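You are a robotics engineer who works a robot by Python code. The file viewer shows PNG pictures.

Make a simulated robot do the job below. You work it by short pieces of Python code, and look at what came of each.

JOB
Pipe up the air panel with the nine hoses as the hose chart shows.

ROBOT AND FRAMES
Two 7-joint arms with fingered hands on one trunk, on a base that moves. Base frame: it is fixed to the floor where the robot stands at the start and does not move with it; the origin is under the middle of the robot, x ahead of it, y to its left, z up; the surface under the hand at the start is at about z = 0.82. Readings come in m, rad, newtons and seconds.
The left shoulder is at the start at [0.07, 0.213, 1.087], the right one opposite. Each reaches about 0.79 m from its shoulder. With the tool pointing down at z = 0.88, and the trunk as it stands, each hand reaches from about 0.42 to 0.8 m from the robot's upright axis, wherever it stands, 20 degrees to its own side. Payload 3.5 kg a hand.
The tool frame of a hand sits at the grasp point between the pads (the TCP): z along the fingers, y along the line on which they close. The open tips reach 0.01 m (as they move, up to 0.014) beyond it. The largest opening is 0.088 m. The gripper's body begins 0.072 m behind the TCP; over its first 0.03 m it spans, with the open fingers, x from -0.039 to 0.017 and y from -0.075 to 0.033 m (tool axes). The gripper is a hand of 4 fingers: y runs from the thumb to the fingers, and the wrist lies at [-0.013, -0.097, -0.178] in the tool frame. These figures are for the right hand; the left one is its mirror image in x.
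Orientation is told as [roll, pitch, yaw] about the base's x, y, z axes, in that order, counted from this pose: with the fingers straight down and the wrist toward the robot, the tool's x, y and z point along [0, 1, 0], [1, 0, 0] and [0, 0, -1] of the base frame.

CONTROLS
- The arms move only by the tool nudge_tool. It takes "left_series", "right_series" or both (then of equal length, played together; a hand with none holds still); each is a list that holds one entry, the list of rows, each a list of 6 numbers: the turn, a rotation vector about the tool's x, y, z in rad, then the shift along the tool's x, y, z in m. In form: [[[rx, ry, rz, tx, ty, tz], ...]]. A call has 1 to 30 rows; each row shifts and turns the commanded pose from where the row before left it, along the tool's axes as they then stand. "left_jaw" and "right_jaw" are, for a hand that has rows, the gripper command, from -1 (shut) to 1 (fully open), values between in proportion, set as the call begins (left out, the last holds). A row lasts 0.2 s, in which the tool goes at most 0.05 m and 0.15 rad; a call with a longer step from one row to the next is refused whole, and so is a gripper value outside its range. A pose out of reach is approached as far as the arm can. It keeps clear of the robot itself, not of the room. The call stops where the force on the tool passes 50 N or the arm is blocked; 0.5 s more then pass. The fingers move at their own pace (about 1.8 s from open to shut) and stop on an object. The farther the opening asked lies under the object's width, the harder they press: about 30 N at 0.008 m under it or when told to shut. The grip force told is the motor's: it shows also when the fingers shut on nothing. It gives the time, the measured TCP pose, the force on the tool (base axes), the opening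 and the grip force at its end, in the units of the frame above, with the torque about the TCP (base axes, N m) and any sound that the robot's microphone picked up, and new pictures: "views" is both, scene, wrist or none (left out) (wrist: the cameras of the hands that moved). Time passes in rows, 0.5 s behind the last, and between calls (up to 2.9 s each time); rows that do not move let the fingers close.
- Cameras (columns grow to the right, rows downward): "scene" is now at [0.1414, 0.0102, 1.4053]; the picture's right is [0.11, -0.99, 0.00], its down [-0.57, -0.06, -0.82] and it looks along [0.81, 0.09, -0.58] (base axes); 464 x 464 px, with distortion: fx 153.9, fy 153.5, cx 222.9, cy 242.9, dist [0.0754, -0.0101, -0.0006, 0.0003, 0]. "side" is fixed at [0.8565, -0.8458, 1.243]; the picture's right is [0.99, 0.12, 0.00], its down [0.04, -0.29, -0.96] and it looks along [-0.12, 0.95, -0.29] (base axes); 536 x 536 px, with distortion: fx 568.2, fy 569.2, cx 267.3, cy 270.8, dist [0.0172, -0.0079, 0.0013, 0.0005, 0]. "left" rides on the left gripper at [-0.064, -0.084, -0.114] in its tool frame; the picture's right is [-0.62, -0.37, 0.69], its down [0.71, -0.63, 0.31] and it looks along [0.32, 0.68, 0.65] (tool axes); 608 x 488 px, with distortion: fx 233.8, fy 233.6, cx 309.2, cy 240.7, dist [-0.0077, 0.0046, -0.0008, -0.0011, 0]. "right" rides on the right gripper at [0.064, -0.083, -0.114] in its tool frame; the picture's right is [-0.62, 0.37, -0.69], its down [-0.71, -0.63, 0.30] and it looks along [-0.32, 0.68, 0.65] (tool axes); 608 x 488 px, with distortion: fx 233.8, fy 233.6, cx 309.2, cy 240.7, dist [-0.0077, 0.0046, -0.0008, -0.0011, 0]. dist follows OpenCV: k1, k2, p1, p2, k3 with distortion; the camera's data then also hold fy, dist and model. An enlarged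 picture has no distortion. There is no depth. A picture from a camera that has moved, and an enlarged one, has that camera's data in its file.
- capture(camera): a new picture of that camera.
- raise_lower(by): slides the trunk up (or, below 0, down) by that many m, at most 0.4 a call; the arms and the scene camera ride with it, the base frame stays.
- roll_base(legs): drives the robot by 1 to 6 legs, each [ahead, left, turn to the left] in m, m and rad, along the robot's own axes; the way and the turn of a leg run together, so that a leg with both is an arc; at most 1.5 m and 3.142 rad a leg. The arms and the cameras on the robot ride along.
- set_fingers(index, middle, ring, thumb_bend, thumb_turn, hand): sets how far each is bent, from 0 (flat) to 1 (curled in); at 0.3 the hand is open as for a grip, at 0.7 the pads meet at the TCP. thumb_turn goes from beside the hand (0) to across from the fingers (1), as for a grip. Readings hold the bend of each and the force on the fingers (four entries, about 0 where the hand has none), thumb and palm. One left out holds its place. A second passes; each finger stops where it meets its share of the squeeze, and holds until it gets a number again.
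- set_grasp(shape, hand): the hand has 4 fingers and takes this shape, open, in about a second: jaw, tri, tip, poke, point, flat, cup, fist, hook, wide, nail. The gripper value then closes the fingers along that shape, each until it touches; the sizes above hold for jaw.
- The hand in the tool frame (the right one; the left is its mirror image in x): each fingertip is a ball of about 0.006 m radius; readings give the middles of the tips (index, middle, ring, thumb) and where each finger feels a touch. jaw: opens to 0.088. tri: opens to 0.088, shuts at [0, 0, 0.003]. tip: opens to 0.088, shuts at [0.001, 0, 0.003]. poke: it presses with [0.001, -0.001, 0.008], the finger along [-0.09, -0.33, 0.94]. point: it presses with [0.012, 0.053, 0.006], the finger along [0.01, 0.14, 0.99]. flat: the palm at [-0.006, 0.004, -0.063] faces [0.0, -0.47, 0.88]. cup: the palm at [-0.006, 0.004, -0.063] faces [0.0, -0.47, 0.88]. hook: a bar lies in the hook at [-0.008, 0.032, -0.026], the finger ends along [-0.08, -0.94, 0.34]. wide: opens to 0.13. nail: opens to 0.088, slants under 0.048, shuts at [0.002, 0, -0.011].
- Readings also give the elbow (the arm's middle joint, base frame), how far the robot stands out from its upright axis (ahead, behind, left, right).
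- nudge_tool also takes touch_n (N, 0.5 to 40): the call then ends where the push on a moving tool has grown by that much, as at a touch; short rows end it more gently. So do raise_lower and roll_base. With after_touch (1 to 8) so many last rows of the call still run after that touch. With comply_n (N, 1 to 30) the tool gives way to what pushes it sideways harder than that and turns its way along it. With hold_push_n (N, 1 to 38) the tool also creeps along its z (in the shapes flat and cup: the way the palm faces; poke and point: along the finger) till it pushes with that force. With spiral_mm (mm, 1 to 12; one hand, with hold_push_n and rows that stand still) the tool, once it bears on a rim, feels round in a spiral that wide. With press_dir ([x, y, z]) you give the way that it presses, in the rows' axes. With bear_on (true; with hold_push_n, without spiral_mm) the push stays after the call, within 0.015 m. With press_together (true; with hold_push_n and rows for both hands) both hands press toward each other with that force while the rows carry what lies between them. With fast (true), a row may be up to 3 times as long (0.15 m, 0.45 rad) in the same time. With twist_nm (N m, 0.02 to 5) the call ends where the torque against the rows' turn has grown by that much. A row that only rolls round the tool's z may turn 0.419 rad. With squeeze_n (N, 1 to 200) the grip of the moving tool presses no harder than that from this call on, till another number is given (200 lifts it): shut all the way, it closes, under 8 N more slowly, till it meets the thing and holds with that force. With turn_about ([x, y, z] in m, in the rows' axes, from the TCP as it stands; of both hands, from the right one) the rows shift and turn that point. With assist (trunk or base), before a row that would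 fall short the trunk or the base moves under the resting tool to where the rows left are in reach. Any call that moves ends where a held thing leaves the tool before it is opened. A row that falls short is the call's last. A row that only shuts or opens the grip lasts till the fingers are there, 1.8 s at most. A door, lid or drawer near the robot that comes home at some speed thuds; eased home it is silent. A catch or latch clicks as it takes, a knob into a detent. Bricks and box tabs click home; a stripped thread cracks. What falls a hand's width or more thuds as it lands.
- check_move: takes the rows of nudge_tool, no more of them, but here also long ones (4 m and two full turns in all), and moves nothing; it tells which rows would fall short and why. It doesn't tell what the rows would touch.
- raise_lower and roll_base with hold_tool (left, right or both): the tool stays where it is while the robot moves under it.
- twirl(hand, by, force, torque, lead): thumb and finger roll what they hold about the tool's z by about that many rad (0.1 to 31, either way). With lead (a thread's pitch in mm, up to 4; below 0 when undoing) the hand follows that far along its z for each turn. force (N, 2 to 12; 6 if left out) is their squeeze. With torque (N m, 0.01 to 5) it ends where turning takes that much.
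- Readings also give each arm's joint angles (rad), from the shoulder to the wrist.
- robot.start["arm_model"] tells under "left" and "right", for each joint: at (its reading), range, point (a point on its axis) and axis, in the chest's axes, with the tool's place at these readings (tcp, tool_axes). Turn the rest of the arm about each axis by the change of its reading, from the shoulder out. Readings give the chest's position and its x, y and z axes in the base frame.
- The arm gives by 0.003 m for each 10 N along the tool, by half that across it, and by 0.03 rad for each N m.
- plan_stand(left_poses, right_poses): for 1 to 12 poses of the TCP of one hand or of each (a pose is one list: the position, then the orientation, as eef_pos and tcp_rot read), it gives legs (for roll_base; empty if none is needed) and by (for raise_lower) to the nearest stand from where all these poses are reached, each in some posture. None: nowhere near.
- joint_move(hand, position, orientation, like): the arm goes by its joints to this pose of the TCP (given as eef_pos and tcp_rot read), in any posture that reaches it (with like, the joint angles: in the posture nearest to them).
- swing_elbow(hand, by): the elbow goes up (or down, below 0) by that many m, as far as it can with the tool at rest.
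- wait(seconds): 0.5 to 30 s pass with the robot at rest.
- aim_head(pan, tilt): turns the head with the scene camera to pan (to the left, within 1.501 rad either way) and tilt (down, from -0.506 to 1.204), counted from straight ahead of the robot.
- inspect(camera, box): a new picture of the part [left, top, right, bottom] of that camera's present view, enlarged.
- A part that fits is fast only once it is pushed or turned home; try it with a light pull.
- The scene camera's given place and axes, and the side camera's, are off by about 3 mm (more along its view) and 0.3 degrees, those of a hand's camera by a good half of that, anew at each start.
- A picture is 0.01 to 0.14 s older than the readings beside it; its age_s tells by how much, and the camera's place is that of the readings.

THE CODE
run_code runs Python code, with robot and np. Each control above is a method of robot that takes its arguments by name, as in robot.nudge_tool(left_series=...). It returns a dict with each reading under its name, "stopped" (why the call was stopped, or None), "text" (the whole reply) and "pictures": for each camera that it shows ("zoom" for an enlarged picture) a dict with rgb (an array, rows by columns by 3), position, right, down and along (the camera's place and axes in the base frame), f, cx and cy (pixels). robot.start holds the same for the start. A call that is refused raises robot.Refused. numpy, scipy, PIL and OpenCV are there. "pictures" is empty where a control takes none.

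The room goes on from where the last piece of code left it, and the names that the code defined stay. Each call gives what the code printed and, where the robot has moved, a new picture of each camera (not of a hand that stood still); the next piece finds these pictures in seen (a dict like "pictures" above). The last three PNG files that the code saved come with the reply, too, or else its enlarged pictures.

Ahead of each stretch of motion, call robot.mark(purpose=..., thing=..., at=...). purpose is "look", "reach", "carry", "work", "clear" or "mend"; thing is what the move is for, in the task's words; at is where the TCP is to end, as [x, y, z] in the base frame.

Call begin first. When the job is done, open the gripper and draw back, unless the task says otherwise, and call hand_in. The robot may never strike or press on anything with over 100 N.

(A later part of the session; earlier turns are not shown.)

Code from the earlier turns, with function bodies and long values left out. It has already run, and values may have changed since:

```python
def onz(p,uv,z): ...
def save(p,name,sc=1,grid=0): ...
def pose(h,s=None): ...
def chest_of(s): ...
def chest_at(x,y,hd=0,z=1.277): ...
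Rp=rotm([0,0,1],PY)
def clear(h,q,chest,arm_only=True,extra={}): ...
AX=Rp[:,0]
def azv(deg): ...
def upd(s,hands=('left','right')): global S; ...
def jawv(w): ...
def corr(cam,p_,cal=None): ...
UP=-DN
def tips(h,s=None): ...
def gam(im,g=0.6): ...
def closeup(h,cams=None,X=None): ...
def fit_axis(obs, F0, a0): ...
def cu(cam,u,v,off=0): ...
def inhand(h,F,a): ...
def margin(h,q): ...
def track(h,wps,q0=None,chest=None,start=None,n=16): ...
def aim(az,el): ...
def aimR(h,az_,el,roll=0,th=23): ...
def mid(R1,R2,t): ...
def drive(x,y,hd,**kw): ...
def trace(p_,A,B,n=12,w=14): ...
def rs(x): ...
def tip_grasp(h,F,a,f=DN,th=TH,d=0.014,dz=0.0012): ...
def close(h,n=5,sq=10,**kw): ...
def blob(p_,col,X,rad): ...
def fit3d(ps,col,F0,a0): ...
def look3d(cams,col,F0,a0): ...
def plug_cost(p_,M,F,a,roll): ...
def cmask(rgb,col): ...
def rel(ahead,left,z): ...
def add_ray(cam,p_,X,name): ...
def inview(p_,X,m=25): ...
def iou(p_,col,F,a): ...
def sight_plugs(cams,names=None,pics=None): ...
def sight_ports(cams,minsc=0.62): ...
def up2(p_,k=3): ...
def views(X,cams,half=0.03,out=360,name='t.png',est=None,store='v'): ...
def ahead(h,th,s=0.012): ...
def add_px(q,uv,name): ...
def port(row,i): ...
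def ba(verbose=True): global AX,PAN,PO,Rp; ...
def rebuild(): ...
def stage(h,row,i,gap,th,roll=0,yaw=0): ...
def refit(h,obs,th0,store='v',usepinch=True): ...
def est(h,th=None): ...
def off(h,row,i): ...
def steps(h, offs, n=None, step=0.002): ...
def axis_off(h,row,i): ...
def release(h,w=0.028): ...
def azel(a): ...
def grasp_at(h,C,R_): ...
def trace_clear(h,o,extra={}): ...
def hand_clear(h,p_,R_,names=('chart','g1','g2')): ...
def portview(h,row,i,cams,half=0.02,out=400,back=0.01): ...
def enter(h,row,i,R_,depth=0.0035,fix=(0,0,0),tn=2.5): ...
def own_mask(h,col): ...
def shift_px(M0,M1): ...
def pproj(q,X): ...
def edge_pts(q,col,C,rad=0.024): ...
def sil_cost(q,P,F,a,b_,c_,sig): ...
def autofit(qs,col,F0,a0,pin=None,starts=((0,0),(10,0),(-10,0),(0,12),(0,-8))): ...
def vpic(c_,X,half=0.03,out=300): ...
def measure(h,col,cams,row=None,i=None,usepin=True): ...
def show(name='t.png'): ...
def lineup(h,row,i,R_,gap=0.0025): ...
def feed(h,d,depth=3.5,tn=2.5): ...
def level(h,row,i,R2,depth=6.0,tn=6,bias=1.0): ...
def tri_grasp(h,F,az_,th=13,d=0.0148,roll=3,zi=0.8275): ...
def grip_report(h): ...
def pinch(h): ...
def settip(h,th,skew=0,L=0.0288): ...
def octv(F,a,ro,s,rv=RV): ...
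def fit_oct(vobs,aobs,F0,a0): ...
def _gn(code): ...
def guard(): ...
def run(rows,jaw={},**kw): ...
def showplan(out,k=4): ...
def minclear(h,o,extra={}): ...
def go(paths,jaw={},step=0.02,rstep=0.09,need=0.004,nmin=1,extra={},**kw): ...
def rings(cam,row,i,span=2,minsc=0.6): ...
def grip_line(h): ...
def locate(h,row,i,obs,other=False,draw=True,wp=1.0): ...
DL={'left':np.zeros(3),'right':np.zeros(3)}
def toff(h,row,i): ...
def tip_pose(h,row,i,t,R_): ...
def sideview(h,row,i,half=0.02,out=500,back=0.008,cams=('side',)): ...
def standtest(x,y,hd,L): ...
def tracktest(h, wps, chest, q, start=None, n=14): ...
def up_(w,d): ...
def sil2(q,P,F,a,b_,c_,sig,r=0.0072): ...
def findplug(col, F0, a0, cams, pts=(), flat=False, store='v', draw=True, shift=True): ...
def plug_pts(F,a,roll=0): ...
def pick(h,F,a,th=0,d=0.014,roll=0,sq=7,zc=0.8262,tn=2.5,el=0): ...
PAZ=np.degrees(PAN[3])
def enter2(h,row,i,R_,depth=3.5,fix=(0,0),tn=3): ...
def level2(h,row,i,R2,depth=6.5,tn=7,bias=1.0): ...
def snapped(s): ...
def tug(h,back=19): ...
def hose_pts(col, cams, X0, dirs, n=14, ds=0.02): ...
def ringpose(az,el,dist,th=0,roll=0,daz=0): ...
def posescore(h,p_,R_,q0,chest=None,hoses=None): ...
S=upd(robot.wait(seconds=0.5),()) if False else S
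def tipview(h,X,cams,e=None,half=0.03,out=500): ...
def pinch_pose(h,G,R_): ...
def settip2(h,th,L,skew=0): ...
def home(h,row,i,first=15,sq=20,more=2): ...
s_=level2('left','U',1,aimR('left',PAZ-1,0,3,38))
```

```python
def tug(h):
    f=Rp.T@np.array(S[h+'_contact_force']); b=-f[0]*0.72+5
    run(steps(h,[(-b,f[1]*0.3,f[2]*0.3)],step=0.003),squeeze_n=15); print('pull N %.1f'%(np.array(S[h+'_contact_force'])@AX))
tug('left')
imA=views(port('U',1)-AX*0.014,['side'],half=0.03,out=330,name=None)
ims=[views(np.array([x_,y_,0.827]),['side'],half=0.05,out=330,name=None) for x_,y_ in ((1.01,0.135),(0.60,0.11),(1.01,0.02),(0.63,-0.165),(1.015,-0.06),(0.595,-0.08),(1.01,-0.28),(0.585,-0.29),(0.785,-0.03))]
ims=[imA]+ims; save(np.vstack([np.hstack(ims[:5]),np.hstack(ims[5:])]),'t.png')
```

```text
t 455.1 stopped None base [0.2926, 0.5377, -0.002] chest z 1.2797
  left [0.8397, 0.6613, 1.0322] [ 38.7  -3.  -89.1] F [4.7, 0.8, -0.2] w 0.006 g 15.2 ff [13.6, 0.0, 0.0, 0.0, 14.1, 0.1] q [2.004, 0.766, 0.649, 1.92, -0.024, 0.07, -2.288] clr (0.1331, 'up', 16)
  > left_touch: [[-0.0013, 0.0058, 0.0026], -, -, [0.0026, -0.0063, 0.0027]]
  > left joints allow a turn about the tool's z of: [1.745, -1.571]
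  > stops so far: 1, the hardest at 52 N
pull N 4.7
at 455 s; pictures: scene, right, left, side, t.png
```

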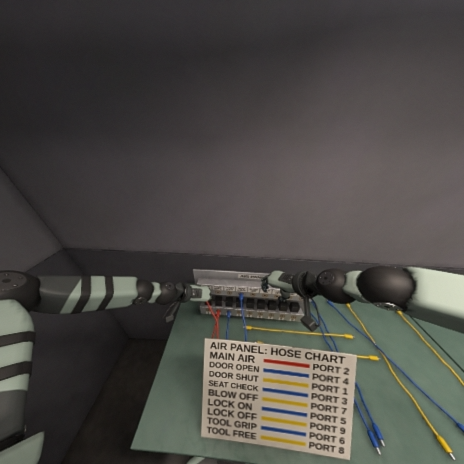

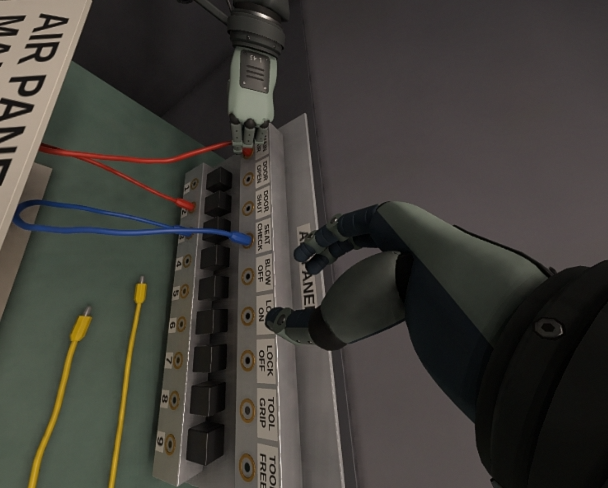

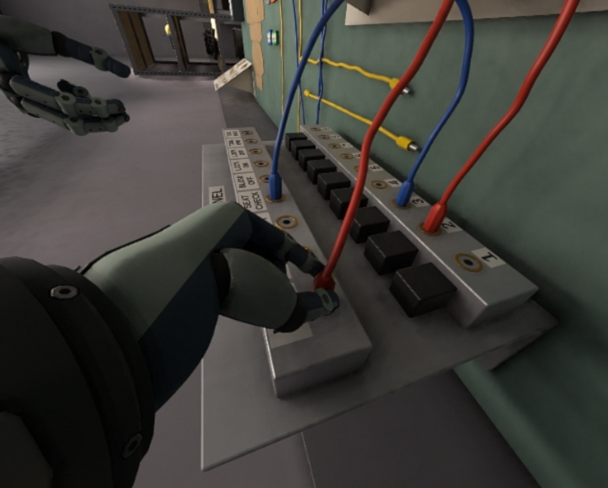

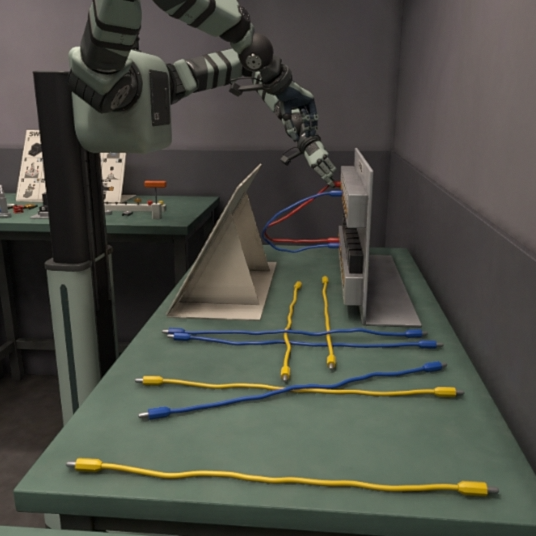

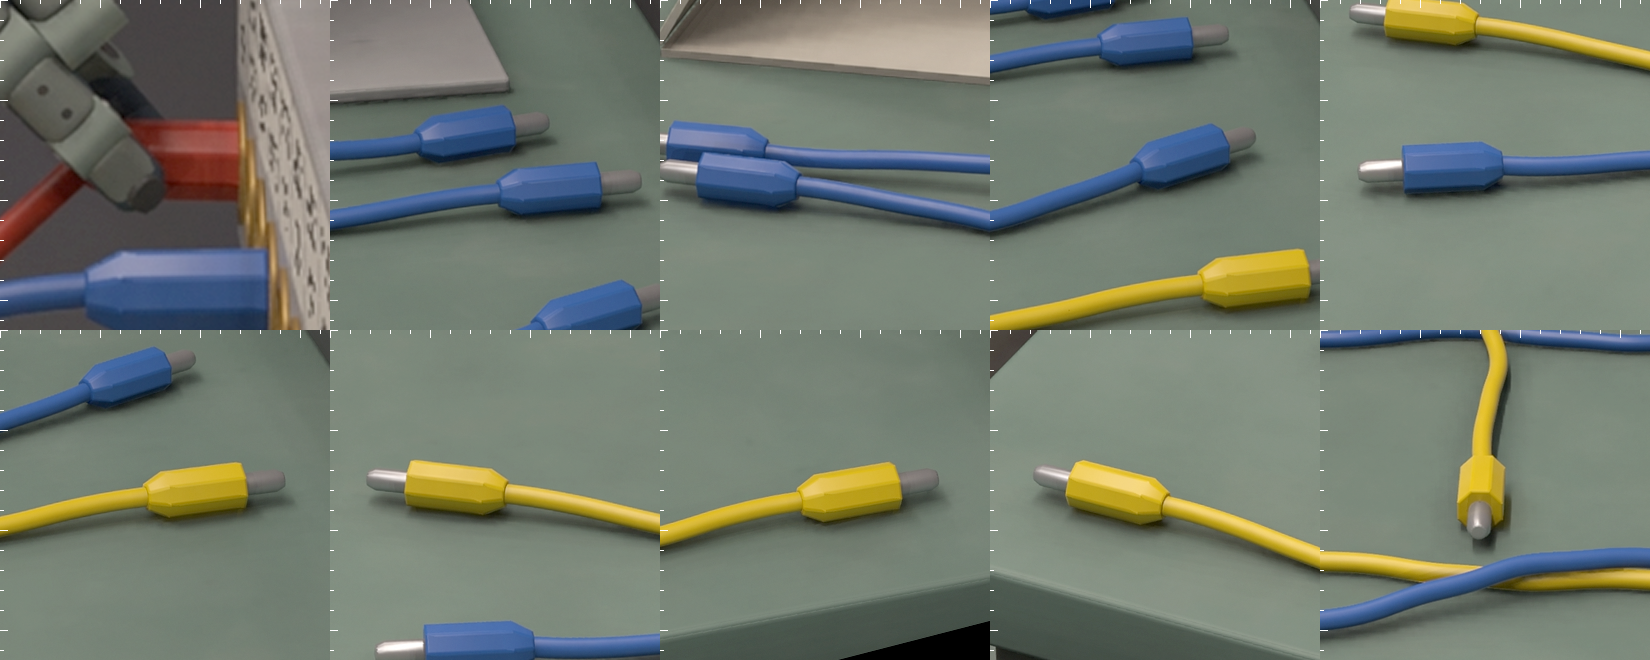

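```python
def table_plug(col,F0,az,cams=('side',),draw=False):
    views(np.array(F0)-azv(az)*0.008,list(cams),half=0.03,out=300,name=None)
    return findplug(col,np.array(F0),azv(az),list(cams),flat=True,draw=draw)
FB1,aB1=table_plug('b',[1.022,0.158,0.827],2,draw=True)
pickR=tip_grasp('right',FB1,aB1,th=26)
trR=(rel(0.50,-0.12,1.16),aimR('right',-30,0,8,20)); trL=(rel(0.47,0.20,1.17),aimR('left',45,0,10,26))
qR=tracktest('right',[trR],chest_of(S),np.array(S['right_joint angles'])); qL=tracktest('left',[trL],chest_of(S),np.array(S['left_joint angles']))
for st in ((0.39,0.22),(0.40,0.28),(0.37,0.22)):
    ch=chest_at(*st,0); print(st)
    q_=tracktest('right',[up_(pickR,0.12),pickR,up_(pickR,0.05),(np.array([st[0]+0.58,st[1]-0.19,1.06]),aimR('right',-30,15,5,26))],ch,qR)
    print('   left parked',clear('left',qL,ch,False))
```

```text
plug F [1.0179 0.1641 0.827 ] az,el (15.5, -0.0) cam shifts [] cost 130
   right [112pl29 e0 m0.34] [ 2.44  0.76  0.76  2.15  0.44  0.09 -1.36]
   left [25up25 e0 m0.12] [ 2.66  0.98  0.66  2.39  0.67  0.34 -1.23]
(0.39, 0.22)
   right [26pl24 e0 m0.41] [23fo28 e0 m0.54] [27fo28 e0 m0.55] [38pl24 e0 m0.54] [ 2.09  0.79  0.65  1.97  0.13  0.45 -1.95]
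   left parked (0.0765, 'plate', 28)
(0.4, 0.28)
   right [-0pl28 e0 m0.41] [23fo28 e0 m0.69] [27fo28 e0 m0.69] [36pl24 e0 m0.54] [ 2.07  0.8   0.67  1.97  0.15  0.45 -1.96]
   left parked (0.0727, 'plate', 28)
(0.37, 0.22)
   right [23pl28 e0 m0.42] [26fo28 e6 m0.16] [28fo28 e4 m0.16] [37pl24 e0 m0.55] [ 1.9   0.91  0.94  1.96  0.29  0.47 -2.06]
   left parked (0.0861, 'plate', 28)
at 455 s; pictures: t.png
```

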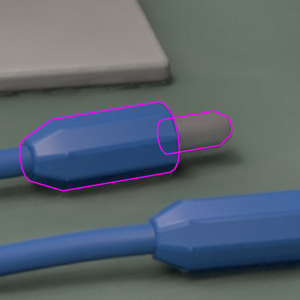

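```python
def letgo(h,w=0.026):
    release(h,w)
robot.mark(purpose='clear',thing='red hose at MAIN AIR',at=trL[0].tolist())
release('left',0.028)
pl_,Rl_=pose('left')
go({'left':[(pl_+[-0.022,0.003,0.035],Rl_),(np.array([0.785,0.70,1.13]),mid(Rl_,trL[1],0.5)),trL],'right':[trR]},step=0.035,rstep=0.13)
robot.mark(purpose='reach',thing='blue hose, far plug',at=pickR[0].tolist())
upd(robot.set_grasp(shape='tip',hand='right'),('right',))
drive(0.39,0.20,0)
im=views(np.array([0.75,0.60,0.95]),['side','left'],half=0.14,out=500)
```

```text
t 457.7 stopped None base [0.2924, 0.5378, -0.002] chest z 1.2778
  left [0.8399, 0.6603, 1.038] [ 38.7  -3.  -89.7] F [0.7, -0.6, -0.4] w 0.0299 g 0.0 ff [0.0, 0.0, 0.0, 0.0, 0.0, 0.0] q [2.019, 0.766, 0.651, 1.918, -0.016, 0.051, -2.281] clr (0.1349, 'plate', 16)
  > left_mean force: [0.64, 0.31, -0.22]
  > right_mean force: [0.13, 0.12, -0.07]
  > left joints allow a turn about the tool's z of: [1.745, -1.571]
  > stops so far: 1, the hardest at 52 N
t 460.9 stopped None base [0.2924, 0.5378, -0.002] chest z 1.2789
  left [0.7601, 0.7348, 1.1654] [ 25.9  -9.7 -44.7] F [-0.2, 0.2, 0.5] w 0.0299 g 0.1 ff [0.0, 0.0, 0.0, 0.0, 0.0, 0.0] q [2.676, 0.948, 0.625, 2.409, 0.649, 0.353, -1.201] clr (0.2288, 'chart', 16)
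  right [0.7902, 0.4168, 1.1596] [-19.9  -7.8  59.9] F [0.0, 0.2, 0.5] w 0.0351 g 0.2 ff [0.0, 0.0, 0.0, 0.0, 0.0, 0.0] q [2.454, 0.759, 0.761, 2.157, 0.44, 0.089, -1.351] clr (0.1929, 'chart', 16)
  > left joints allow a turn about the tool's z of: [2.443, -0.349]
  > right joints allow a turn about the tool's z of: [4.712, -2.269]
  > stops so far: 1, the hardest at 52 N
  off plan mm [-2.9 -2.  -4.6] deg 0.4
  off plan mm [-2.2  0.1 -0.4] deg 0.2
t 461.8 stopped None base [0.2924, 0.5378, -0.002] chest z 1.2789
  right [0.7902, 0.4168, 1.1597] [-19.9  -7.8  59.9] F [0.4, 0.5, -0.4] w 0.0864 g 0.1 ff [0.0, 0.0, 0.0, 0.0, 0.1, 0.0] q [2.454, 0.759, 0.761, 2.157, 0.44, 0.089, -1.351] clr (0.1929, 'chart', 16)
  > stops so far: 1, the hardest at 52 N
t 464.6 stopped None base [0.3917, 0.1933, 0.003] chest z 1.2785
  left [0.8576, 0.3965, 1.1639] [ 26.   -9.7 -44.5] F [-0.1, 0.3, -0.2] w 0.0299 g 0.1 ff [0.1, 0.0, 0.1, 0.1, 0.1, 0.1] q [2.677, 0.946, 0.627, 2.407, 0.649, 0.351, -1.201] clr (0.1955, 'chart', 16)
  right [0.8907, 0.0771, 1.159] [-19.7  -7.8  60.1] F [-0.7, 0.1, 0.4] w 0.0823 g 0.3 ff [0.1, 0.0, 0.1, 0.1, 0.1, 0.1] q [2.454, 0.759, 0.761, 2.155, 0.44, 0.089, -1.351] clr (0.269, 'plate', 16)
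  > stops so far: 1, the hardest at 52 N
at 465 s; pictures: scene, right, left, side, t.png
```

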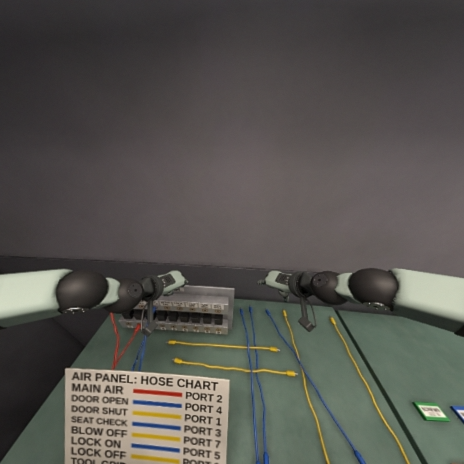

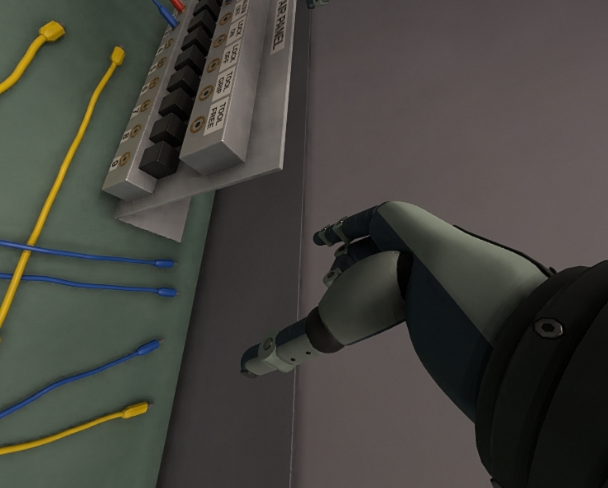

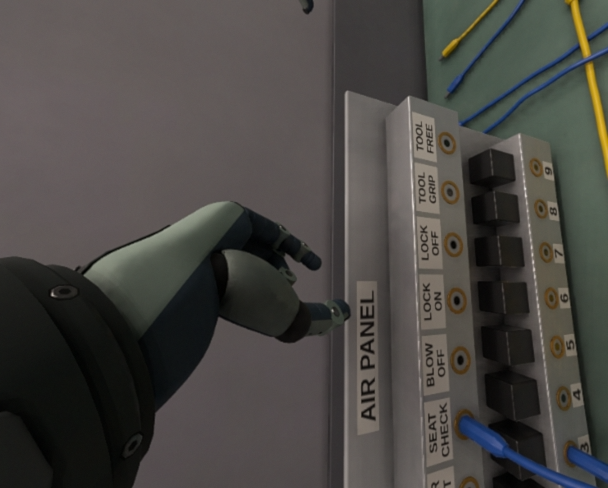

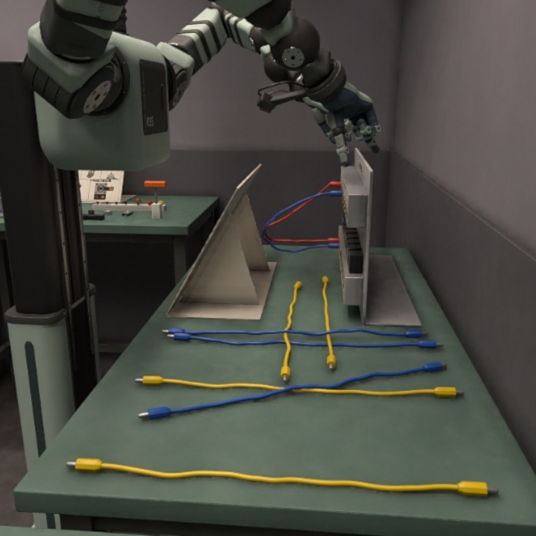

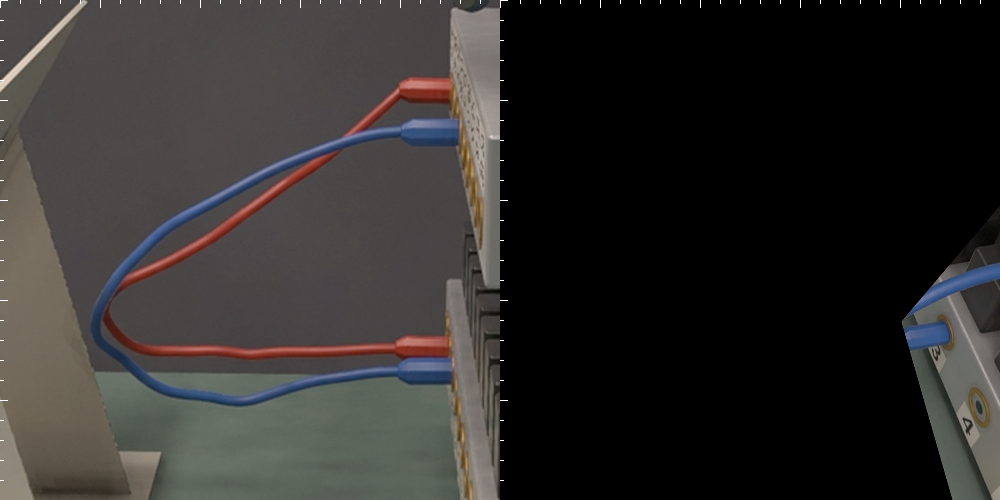

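```python
def approach(h,col,F0,az,th=26,roll=2,cams=('scene','side'),via=None,h0=0.022,w=0.026,step=0.04,jaw=True,other=None):
    F,a=table_plug(col,F0,az,cams=cams)
    R_=aimR(h,azel(a)[0],0,roll,th); C=F-a*0.0148; C[2]=0.828; g=grasp_at(h,C,R_)
    wps=list(via or [])+[up_(g,0.10),up_(g,h0)]; paths={h:wps}; paths.update(other or {})
    go(paths,{h:jawv(w)} if jaw else {},step=step,rstep=0.13)
    views(F-a*0.008,[h,'side'],half=0.03,out=400,name=None)
    return findplug(col,F,a,[h,'side'])
FB1,aB1=approach('right','b',FB1,8)
```

```text
plug F [1.0183 0.1617 0.827 ] az,el (14.5, -0.0) cam shifts [-0.6 -0.9] cost 13
t 467.4 stopped None base [0.3917, 0.1932, 0.003] chest z 1.2781
  right [1.0031, 0.1598, 0.8544] [-25.8  -1.7 104.7] F [0.5, 0.2, -0.2] w 0.0286 g 0.1 ff [0.0, 0.0, 0.0, 0.0, 0.1, 0.0] q [1.372, 0.15, 0.648, 0.754, -0.237, -0.588, -2.126] clr (0.1209, 'wall', 16)
  > right joints allow a turn about the tool's z of: [3.491, -0.349]
  > stops so far: 1, the hardest at 52 N
  off plan mm [0.4 2.2 1.7] deg 0.4
 plug F [1.0175 0.1623 0.8273] az,el (14.6, -0.6) cam shifts [ 0.3 -0.1] cost 24
at 467 s; pictures: scene, right, side, t.png
```

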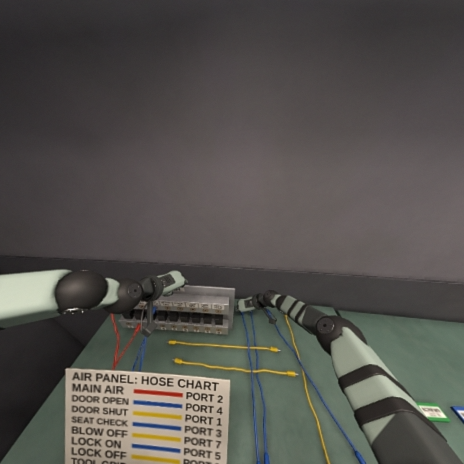

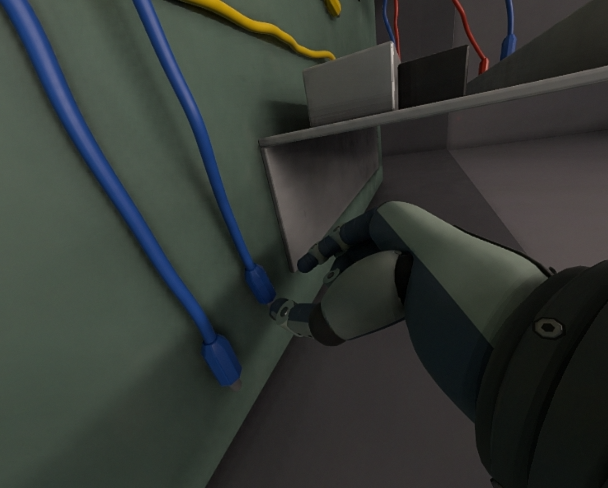

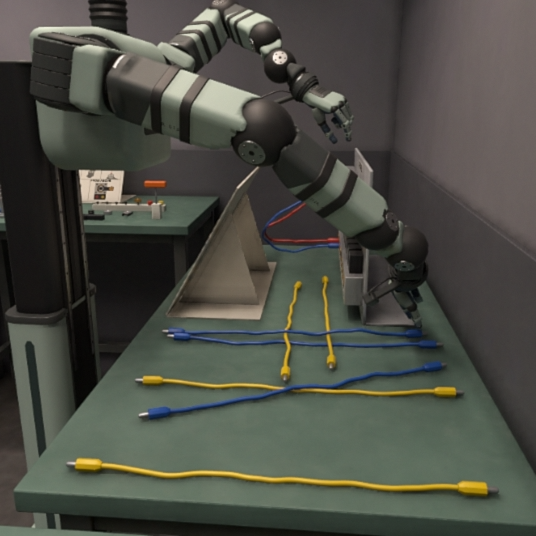

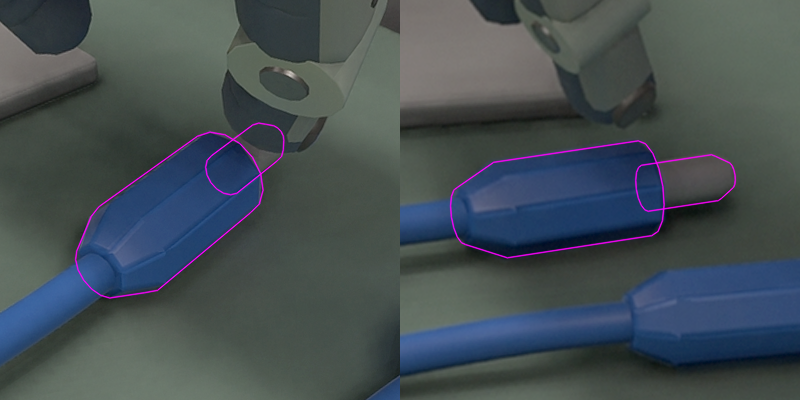

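```python
pick('right',FB1,aB1,th=26,d=0.0155,roll=2,sq=6.5)
tipview('right',FB1-aB1*0.012,['side','right'],out=400)
```

```text
t 469.8 stopped stopped in row 8 (right hand): the force on the tool changed by as much as was asked; the commanded pose now lies on the row's line, as far along as the tool got base [0.3917, 0.1932, 0.003] chest z 1.2781
  right [1.0014, 0.1585, 0.8314] [-26.1  -2.1 104.4] F [0.5, -0.1, 0.0] w 0.0267 g 0.1 ff [0.0, 0.0, 0.0, 0.0, 0.3, 0.0] q [1.269, 0.113, 0.665, 0.6, -0.257, -0.639, -2.135] clr (0.1219, 'wall', 16)
  > right_touch: [-, -, -, [0.0038, -0.0216, 0.0102]]
  > right joints allow a turn about the tool's z of: [3.316, -0.175]
  > stops so far: 1, the hardest at 52 N
  > stopped in row 8 (right hand): the force on the tool changed by as much as was asked; the commanded pose now lies on the row's line, as far along as the tool got
  off plan mm [0.1 0.5 2.5] deg 0.3
  tips z [0.8299 0.8703 0.8278] lateral miss mm [0.1 0.5 2.5]
t 471.9 stopped None base [0.3917, 0.1932, 0.003] chest z 1.2781
  right [1.0026, 0.1592, 0.8334] [-26.1  -2.1 104.5] F [-0.2, 0.2, 0.0] w 0.0059 g 6.5 ff [6.8, 0.0, 0.1, 0.1, 6.7, 0.0] q [1.278, 0.117, 0.663, 0.616, -0.258, -0.632, -2.133] clr (0.1221, 'wall', 16)
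  > left_mean force: [0.08, -0.2, 0.0]
  > right_mean force: [-0.05, -0.1, -0.05]
  > right_touch: [[0.0012, 0.0077, 0.0035], -, -, [-0.0004, -0.0076, 0.0028]]
  > right joints allow a turn about the tool's z of: [3.316, -0.175]
  > stops so far: 1, the hardest at 52 N
 tips [[2.4, 11.6, 4.0], [-6.8, -3.6, -48.2], [-0.3, -11.8, 3.1]] touch [[1.2, 7.7, 3.5], None, [-0.4, -7.6, 2.8]]
  tips z [0.8292 0.8795 0.8303]
at 472 s; pictures: scene, right, side, t.png
```

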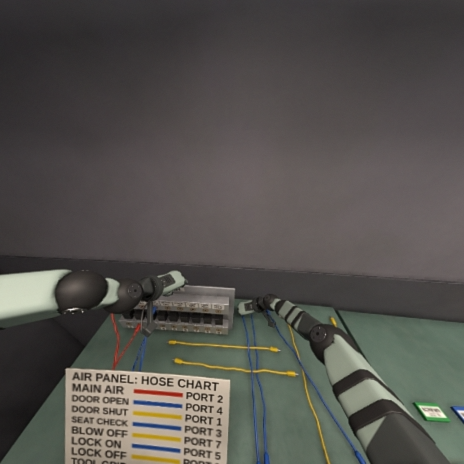

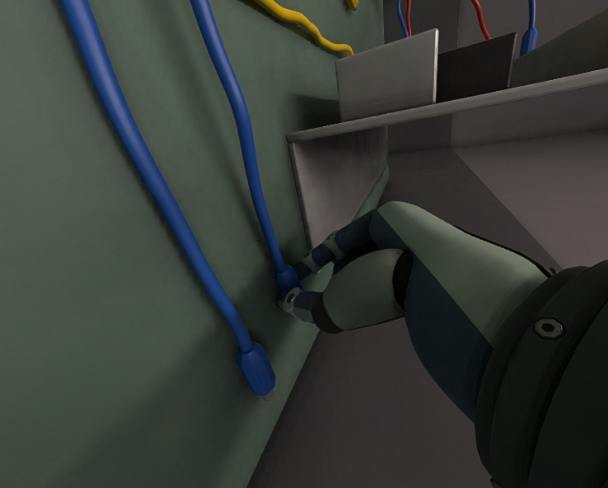

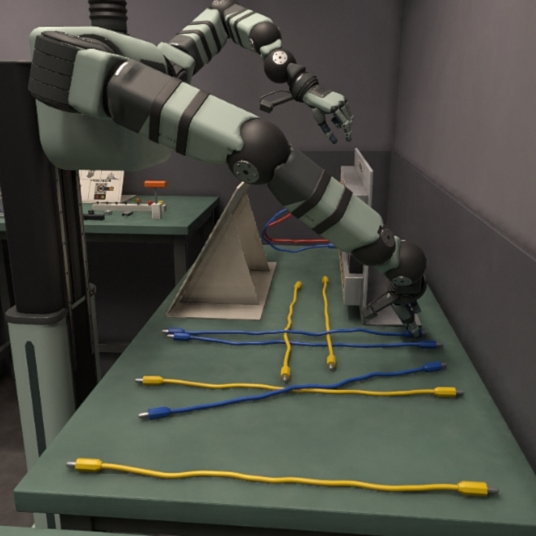

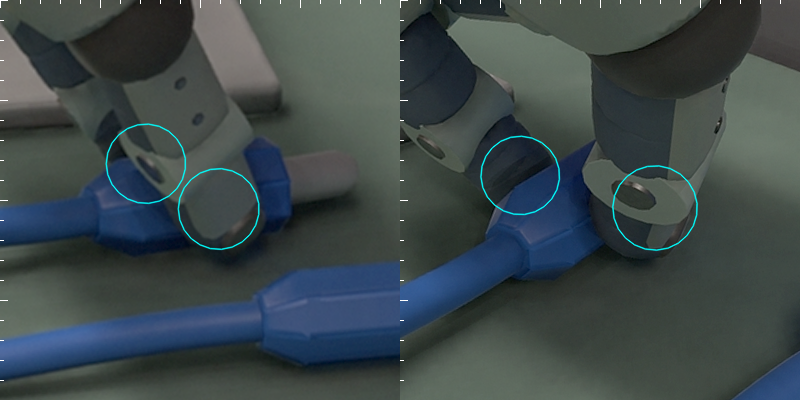

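```python
def pick(h,F,a,th=26,d=0.015,roll=2,sq=6.5,zc=0.8258,tn=2.5,el=0):
    R_=aimR(h,azel(a)[0],el,roll,th); C=np.array(F)-np.array(a)*d; C[2]=zc; p_,_=grasp_at(h,C,R_)
    s=go({h:[(p_+UP*0.009,R_),(p_,R_)]},step=0.005,rstep=0.05,touch_n=tn,need=0.002)
    print('  tips z',tips(h)[[0,3],2].round(4))
    r_=steps(h,[(0,0,-1.5 if s['stopped'] else -0.5)]); r_[h]+=[[0.0]*6]*3
    run(r_,{h:-1},squeeze_n=sq); grip_report(h); print('  tips z',tips(h)[[0,3],2].round(4))
settip2('right',26,0.029)
pr_,Rr_=pose('right'); wR=(rel(0.585,-0.18,1.04),aimR('right',-25,15,5,26))
robot.mark(purpose='carry',thing='blue hose: draw it out',at=[0.745,-0.35,1.04])
go({'right':[(pr_+[-0.002,-0.002,0.025],Rr_),(np.array([0.99,0.11,0.96]),mid(Rr_,wR[1],0.4)),wR]},step=0.022,rstep=0.09); grip_report('right')
views(pinch('right'),['side','right'],half=0.05,out=400)
```

```text
t 476.1 stopped None base [0.3917, 0.1932, 0.003] chest z 1.2788
  right [0.9763, 0.0139, 1.0383] [-41.1  -5.   66.1] F [-0.8, -0.2, -0.7] w 0.0068 g 6.7 ff [6.1, 0.0, 0.0, 0.0, 6.8, 0.1] q [2.08, 0.716, 0.506, 1.92, -0.073, 0.387, -2.014] clr (0.2239, 'plate', 16)
  > right_touch: [[0.0017, 0.0071, 0.0051], -, -, [0.0004, -0.007, 0.0027]]
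  > right joints allow a turn about the tool's z of: [2.269, -2.094]
  > stops so far: 1, the hardest at 52 N
  off plan mm [-0.9 -1.1 -1.7] deg 0.3
 tips [[1.2, 9.6, 4.1], [-7.0, -1.7, -49.3], [-0.3, -11.8, 3.1]] touch [[1.7, 7.1, 5.1], None, [0.4, -7.0, 2.7]]
at 477 s; pictures: scene, right, side, t.png
```

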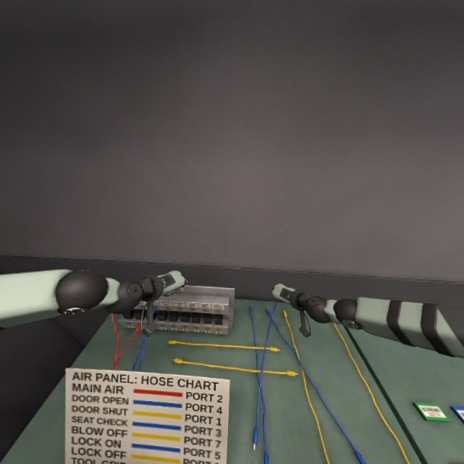

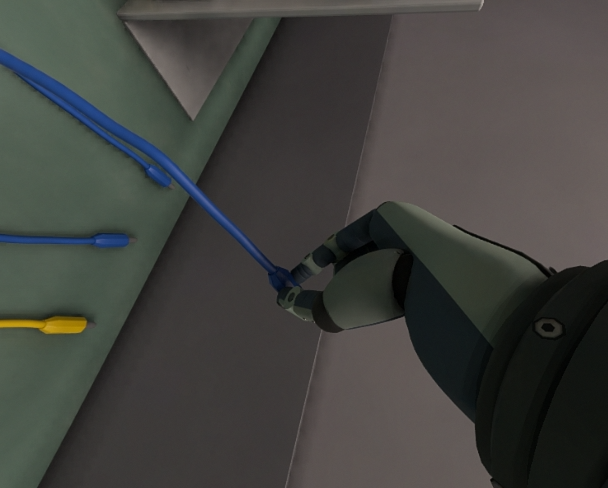

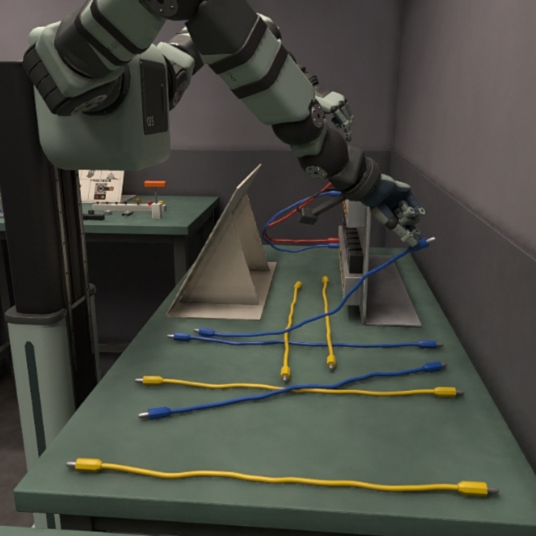

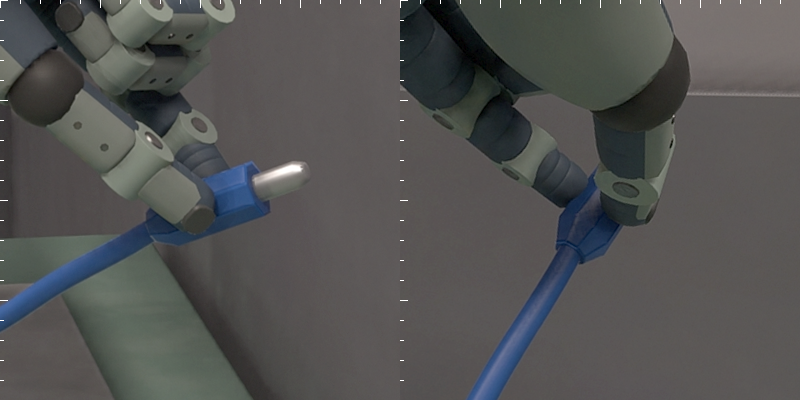

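```python
drive(0.17,-0.18,0); grip_report('right')
```

```text
t 480.2 stopped stopped in leg 1: the held thing left the tool; the commanded pose is now the measured one base [0.1823, -0.1468, -0.001] chest z 1.2798
  left [0.6508, 0.0486, 1.1662] [ 25.9  -9.7 -44.6] F [-0.5, -0.1, 0.1] w 0.0299 g 0.1 ff [0.0, 0.1, 0.0, 0.0, 0.1, 0.1] q [2.681, 0.948, 0.627, 2.414, 0.651, 0.354, -1.197] clr (0.2592, 'chart', 16)
  right [0.7676, -0.3349, 1.0389] [-41.3  -5.   65.9] F [-0.1, 0.4, -0.4] w 0.0002 g 5.7 ff [0.1, 0.0, 0.1, 0.0, 0.0, 0.1] q [2.082, 0.717, 0.504, 1.922, -0.073, 0.389, -2.014] clr (0.3172, 'table', 16)
  > heard: thud
  > stops so far: 1, the hardest at 52 N
  > stopped in leg 1: the held thing left the tool; the commanded pose is now the measured one
 tips [[1.2, 3.2, 2.4], [-6.4, -3.1, -45.8], [-0.2, -4.0, 1.8]] touch [None, None, None]
at 480 s; pictures: scene, right, left, side
```

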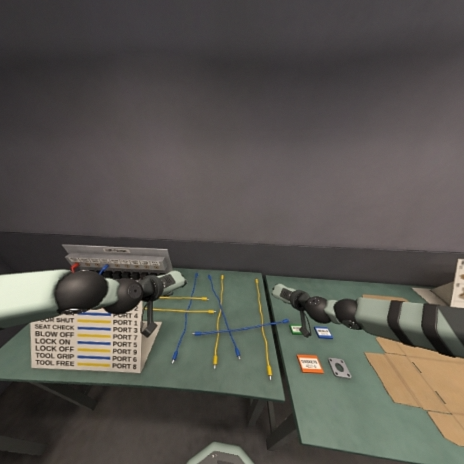

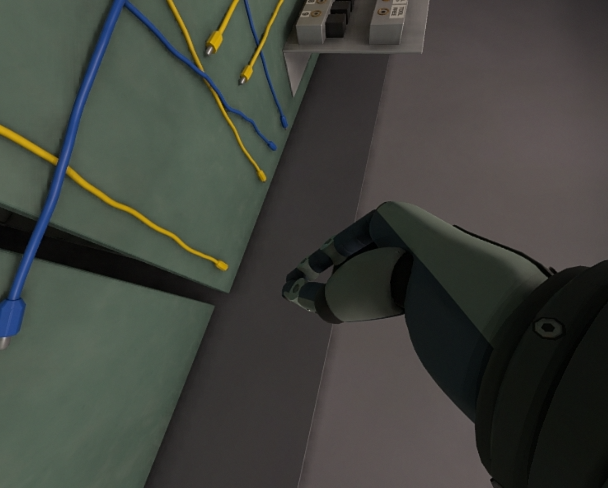

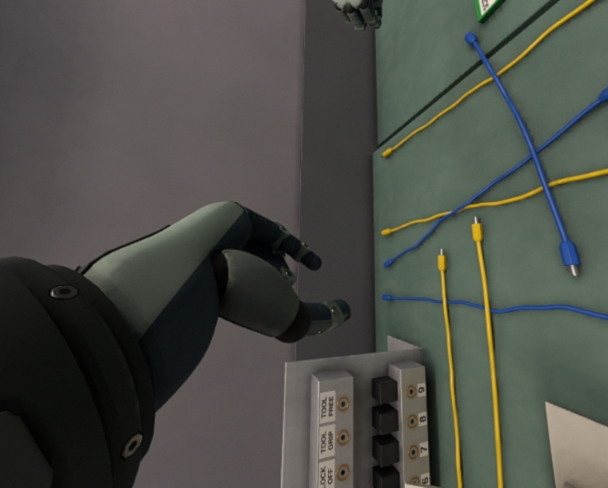

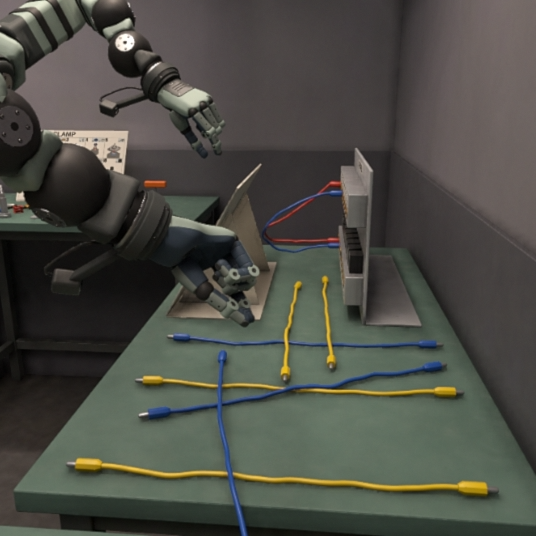

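```python
sc_=corr('scene',seen['scene']); Fa=onz(sc_,(288,323),0.827); Fb=onz(sc_,(195,333),0.827); print(Fa,Fb)
imA=views(Fa,['scene','right','left'],half=0.12,out=400,name=None)
imB=views(Fb,['scene','side','left'],half=0.05,out=400,name=None)
save(np.vstack([imA,imB]),'t.png')
```

```text
[ 0.7711 -0.4148  0.827 ] [0.6738 0.0268 0.827 ]
at 480 s; pictures: t.png
```

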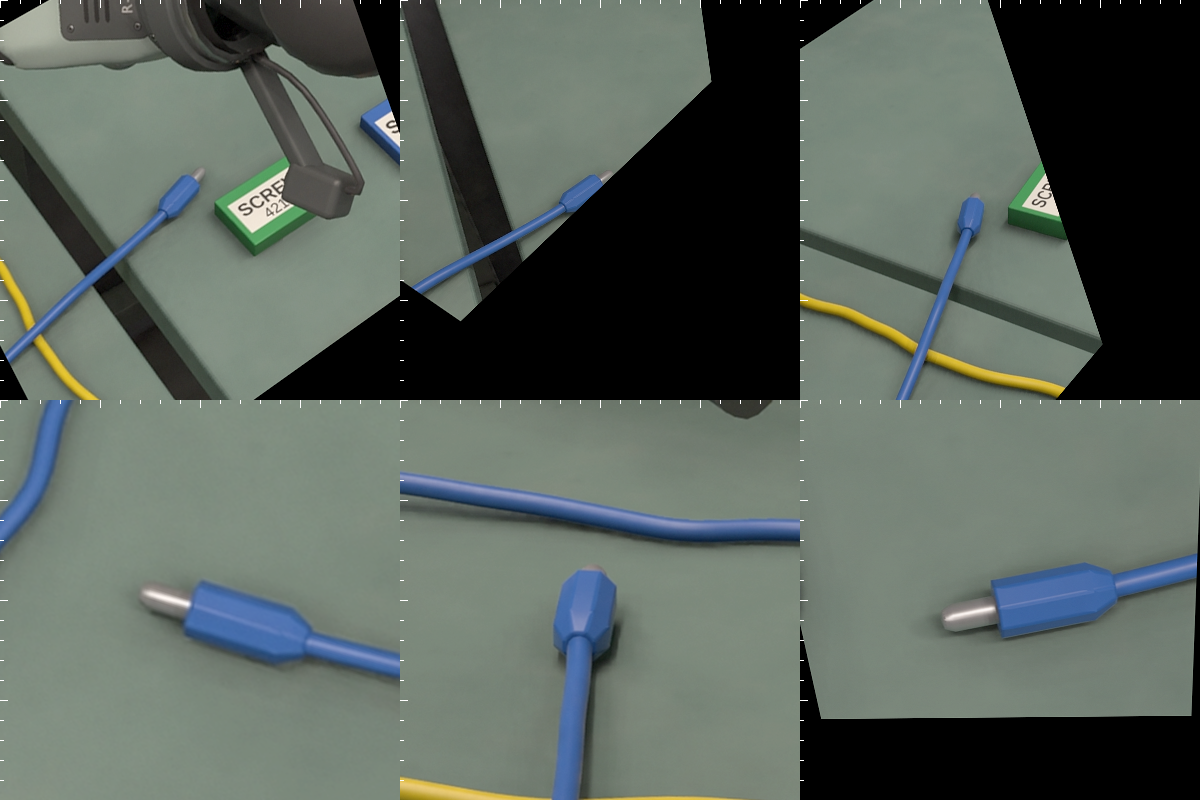

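```python
views(Fa,['scene','left'],half=0.06,out=500,name=None)
Fa,aa_=findplug('b',Fa+[0.004,0.0,0],azv(-72),['scene','left'],flat=True)
Fb,ab_=table_plug('b',Fb+[0,0.008,0],92,cams=('left','scene','side'))
views(Fa,['scene','left'],half=0.06,out=500)
```

```text
plug F [ 0.7837 -0.4168  0.827 ] az,el (-72.4, 0.0) cam shifts [-2.   0.7] cost -36
 plug F [0.6714 0.0273 0.827 ] az,el (97.0, -0.0) cam shifts [-0.1  0.2 -0.5 -0.4] cost -235
at 480 s; pictures: t.png
```

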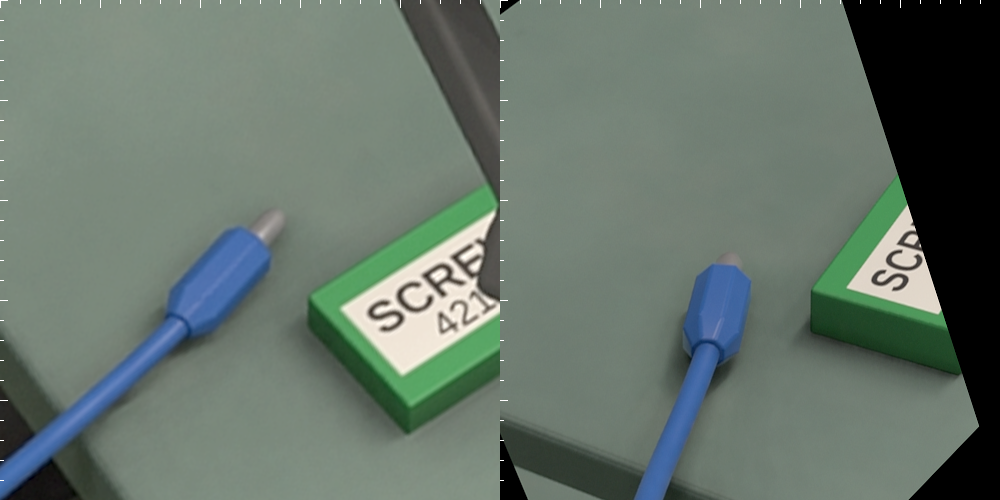

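```python
robot.mark(purpose='reach',thing='blue hose, near plug',at=[0.673,0.012,0.83])
Fb,ab_=approach('left','b',Fb,97,th=8,cams=('left','scene','side'),other={'right':[(np.array([0.755,-0.27,1.02]),aimR('right',-80,0,2,8))]})
```

```text
plug F [0.6714 0.0273 0.827 ] az,el (96.9, -0.0) cam shifts [-0.2  0.2 -0.5 -0.6] cost -321
t 483.8 stopped None base [0.1823, -0.1469, -0.001] chest z 1.2765
  left [0.6745, 0.0134, 0.856] [ 7.8 -2.2  6.8] F [1.0, -0.3, -0.3] w 0.0277 g 0.0 ff [0.0, 0.1, 0.1, 0.0, 0.1, 0.0] q [1.682, 0.18, 0.586, 1.775, 0.798, 0.733, 0.091] clr (0.1712, 'table', 16)
  right [0.7558, -0.2701, 1.0229] [-8.1 -1.7 10.2] F [0.2, -0.7, -0.9] w 0.0002 g 6.6 ff [0.0, 0.0, 0.0, 0.1, 0.1, 0.0] q [1.977, 0.379, 0.909, 1.747, 0.845, 0.384, -0.483] clr (0.3399, 'table', 16)
  > left joints allow a turn about the tool's z of: [4.538, -1.571]
  > right joints allow a turn about the tool's z of: [1.396, -2.443]
  > stops so far: 1, the hardest at 52 N
  off plan mm [1.4 1.3 3. ] deg 0.2
  off plan mm [ 0.8 -0.1  2.9] deg 0.4
 plug F [0.669  0.0284 0.8267] az,el (97.1, -0.0) cam shifts [ 1.4 -0.1] cost -125
at 484 s; pictures: scene, right, left, side, t.png
```

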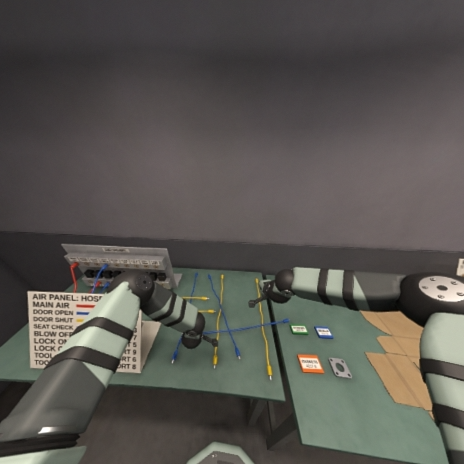

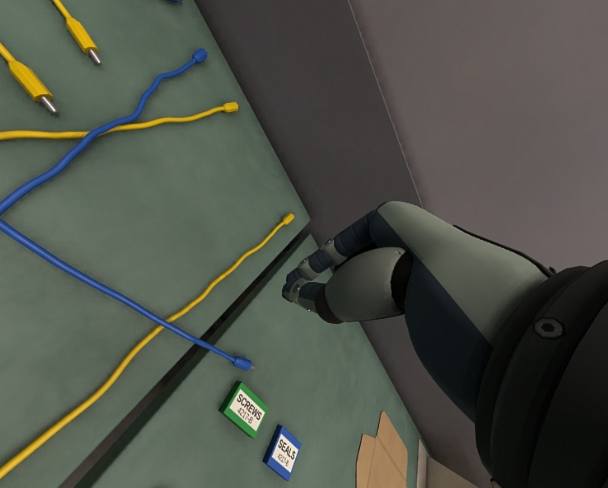

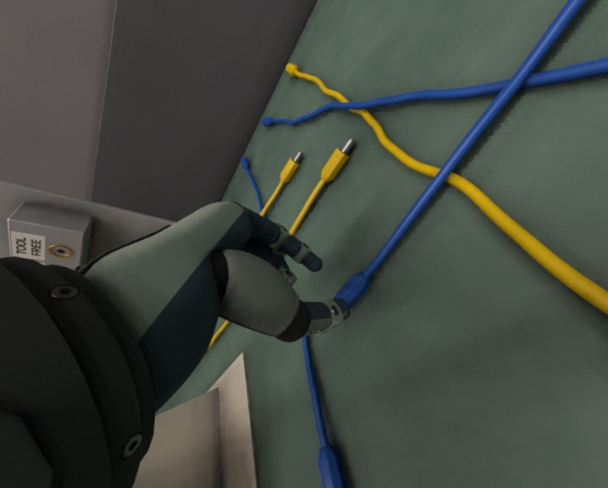

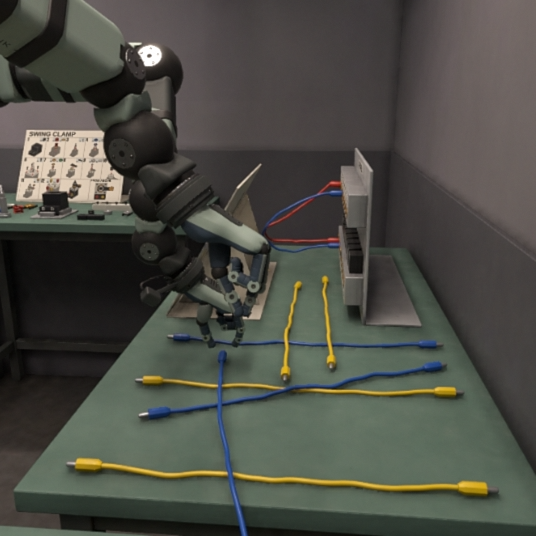

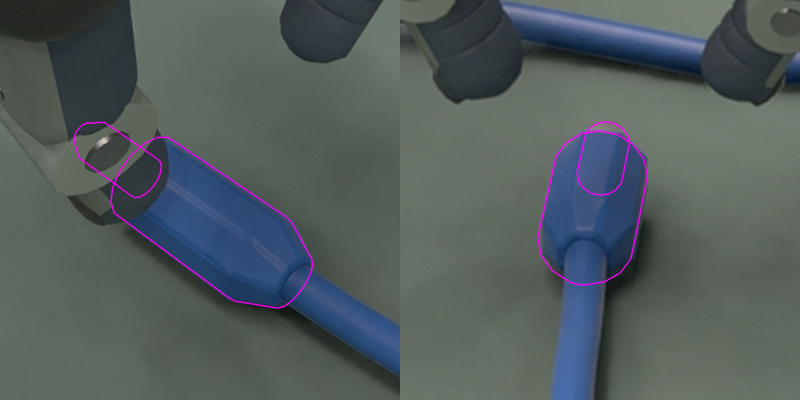

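```python
def pick(h,F,a,th=8,d=0.0155,roll=1,sq=7.5,zc=0.824,tn=3,el=0,press=2.0):
    R_=aimR(h,azel(a)[0],el,roll,th); C=np.array(F)-np.array(a)*d; C[2]=zc; p_,_=grasp_at(h,C,R_)
    s=go({h:[(p_+UP*0.011,R_),(p_,R_)]},step=0.005,rstep=0.05,touch_n=tn,need=0.001)
    print('  tips z',tips(h)[[0,3],2].round(4))
    r_=steps(h,[(0,0,-press if s['stopped'] else -0.5)]); r_[h]+=[[0.0]*6]*3
    run(r_,{h:-1},squeeze_n=sq); grip_report(h); print('  tips z',tips(h)[[0,3],2].round(4)); settip2(h,th,d+0.014)
pick('left',Fb,ab_)
tipview('left',Fb-ab_*0.014,['side','left'],out=400,half=0.025)
```

```text
t 485.9 stopped stopped in row 8 (left hand): the force on the tool changed by as much as was asked; the commanded pose now lies on the row's line, as far along as the tool got base [0.1823, -0.1469, -0.001] chest z 1.2764
  left [0.6719, 0.0117, 0.831] [ 8.4 -0.7  6.8] F [0.2, 0.1, 1.3] w 0.028 g 0.0 ff [0.0, 0.0, 0.0, 0.0, 0.1, 0.0] q [1.621, 0.152, 0.571, 1.707, 0.766, 0.721, 0.07] clr (0.1498, 'table', 16)
  > left joints allow a turn about the tool's z of: [4.538, -1.396]
  > stops so far: 1, the hardest at 52 N
  > stopped in row 8 (left hand): the force on the tool changed by as much as was asked; the commanded pose now lies on the row's line, as far along as the tool got
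  off plan mm [ 1.  -0.9  4. ] deg 0.6
  tips z [0.8271 0.8287]
t 487.2 stopped None base [0.1822, -0.1469, -0.001] chest z 1.2767
  left [0.6708, 0.0105, 0.8308] [ 8.4 -0.6  6.7] F [-2.4, -1.0, 6.3] w 0.0079 g 4.9 ff [1.4, 0.0, 0.1, 0.1, 6.4, 0.0] q [1.62, 0.15, 0.571, 1.702, 0.766, 0.716, 0.068] clr (0.1503, 'table', 16)
  > left_mean force: [-2.0, -0.28, 5.56]
  > left_touch: [[-0.0016, 0.0056, 0.0048], -, -, [-0.001, -0.0147, 0.0086]]
  > right_mean force: [0.03, 0.04, 0.11]
  > left joints allow a turn about the tool's z of: [4.712, -1.396]
  > stops so far: 1, the hardest at 52 N
 tips [[0.0, 9.2, 4.2], [6.8, -2.9, -39.6], [1.5, -13.5, 3.0]] touch [[-1.6, 5.6, 4.8], None, [-1.0, -14.7, 8.6]]
  tips z [0.8267 0.8279]
at 487 s; pictures: scene, left, side, t.png
```

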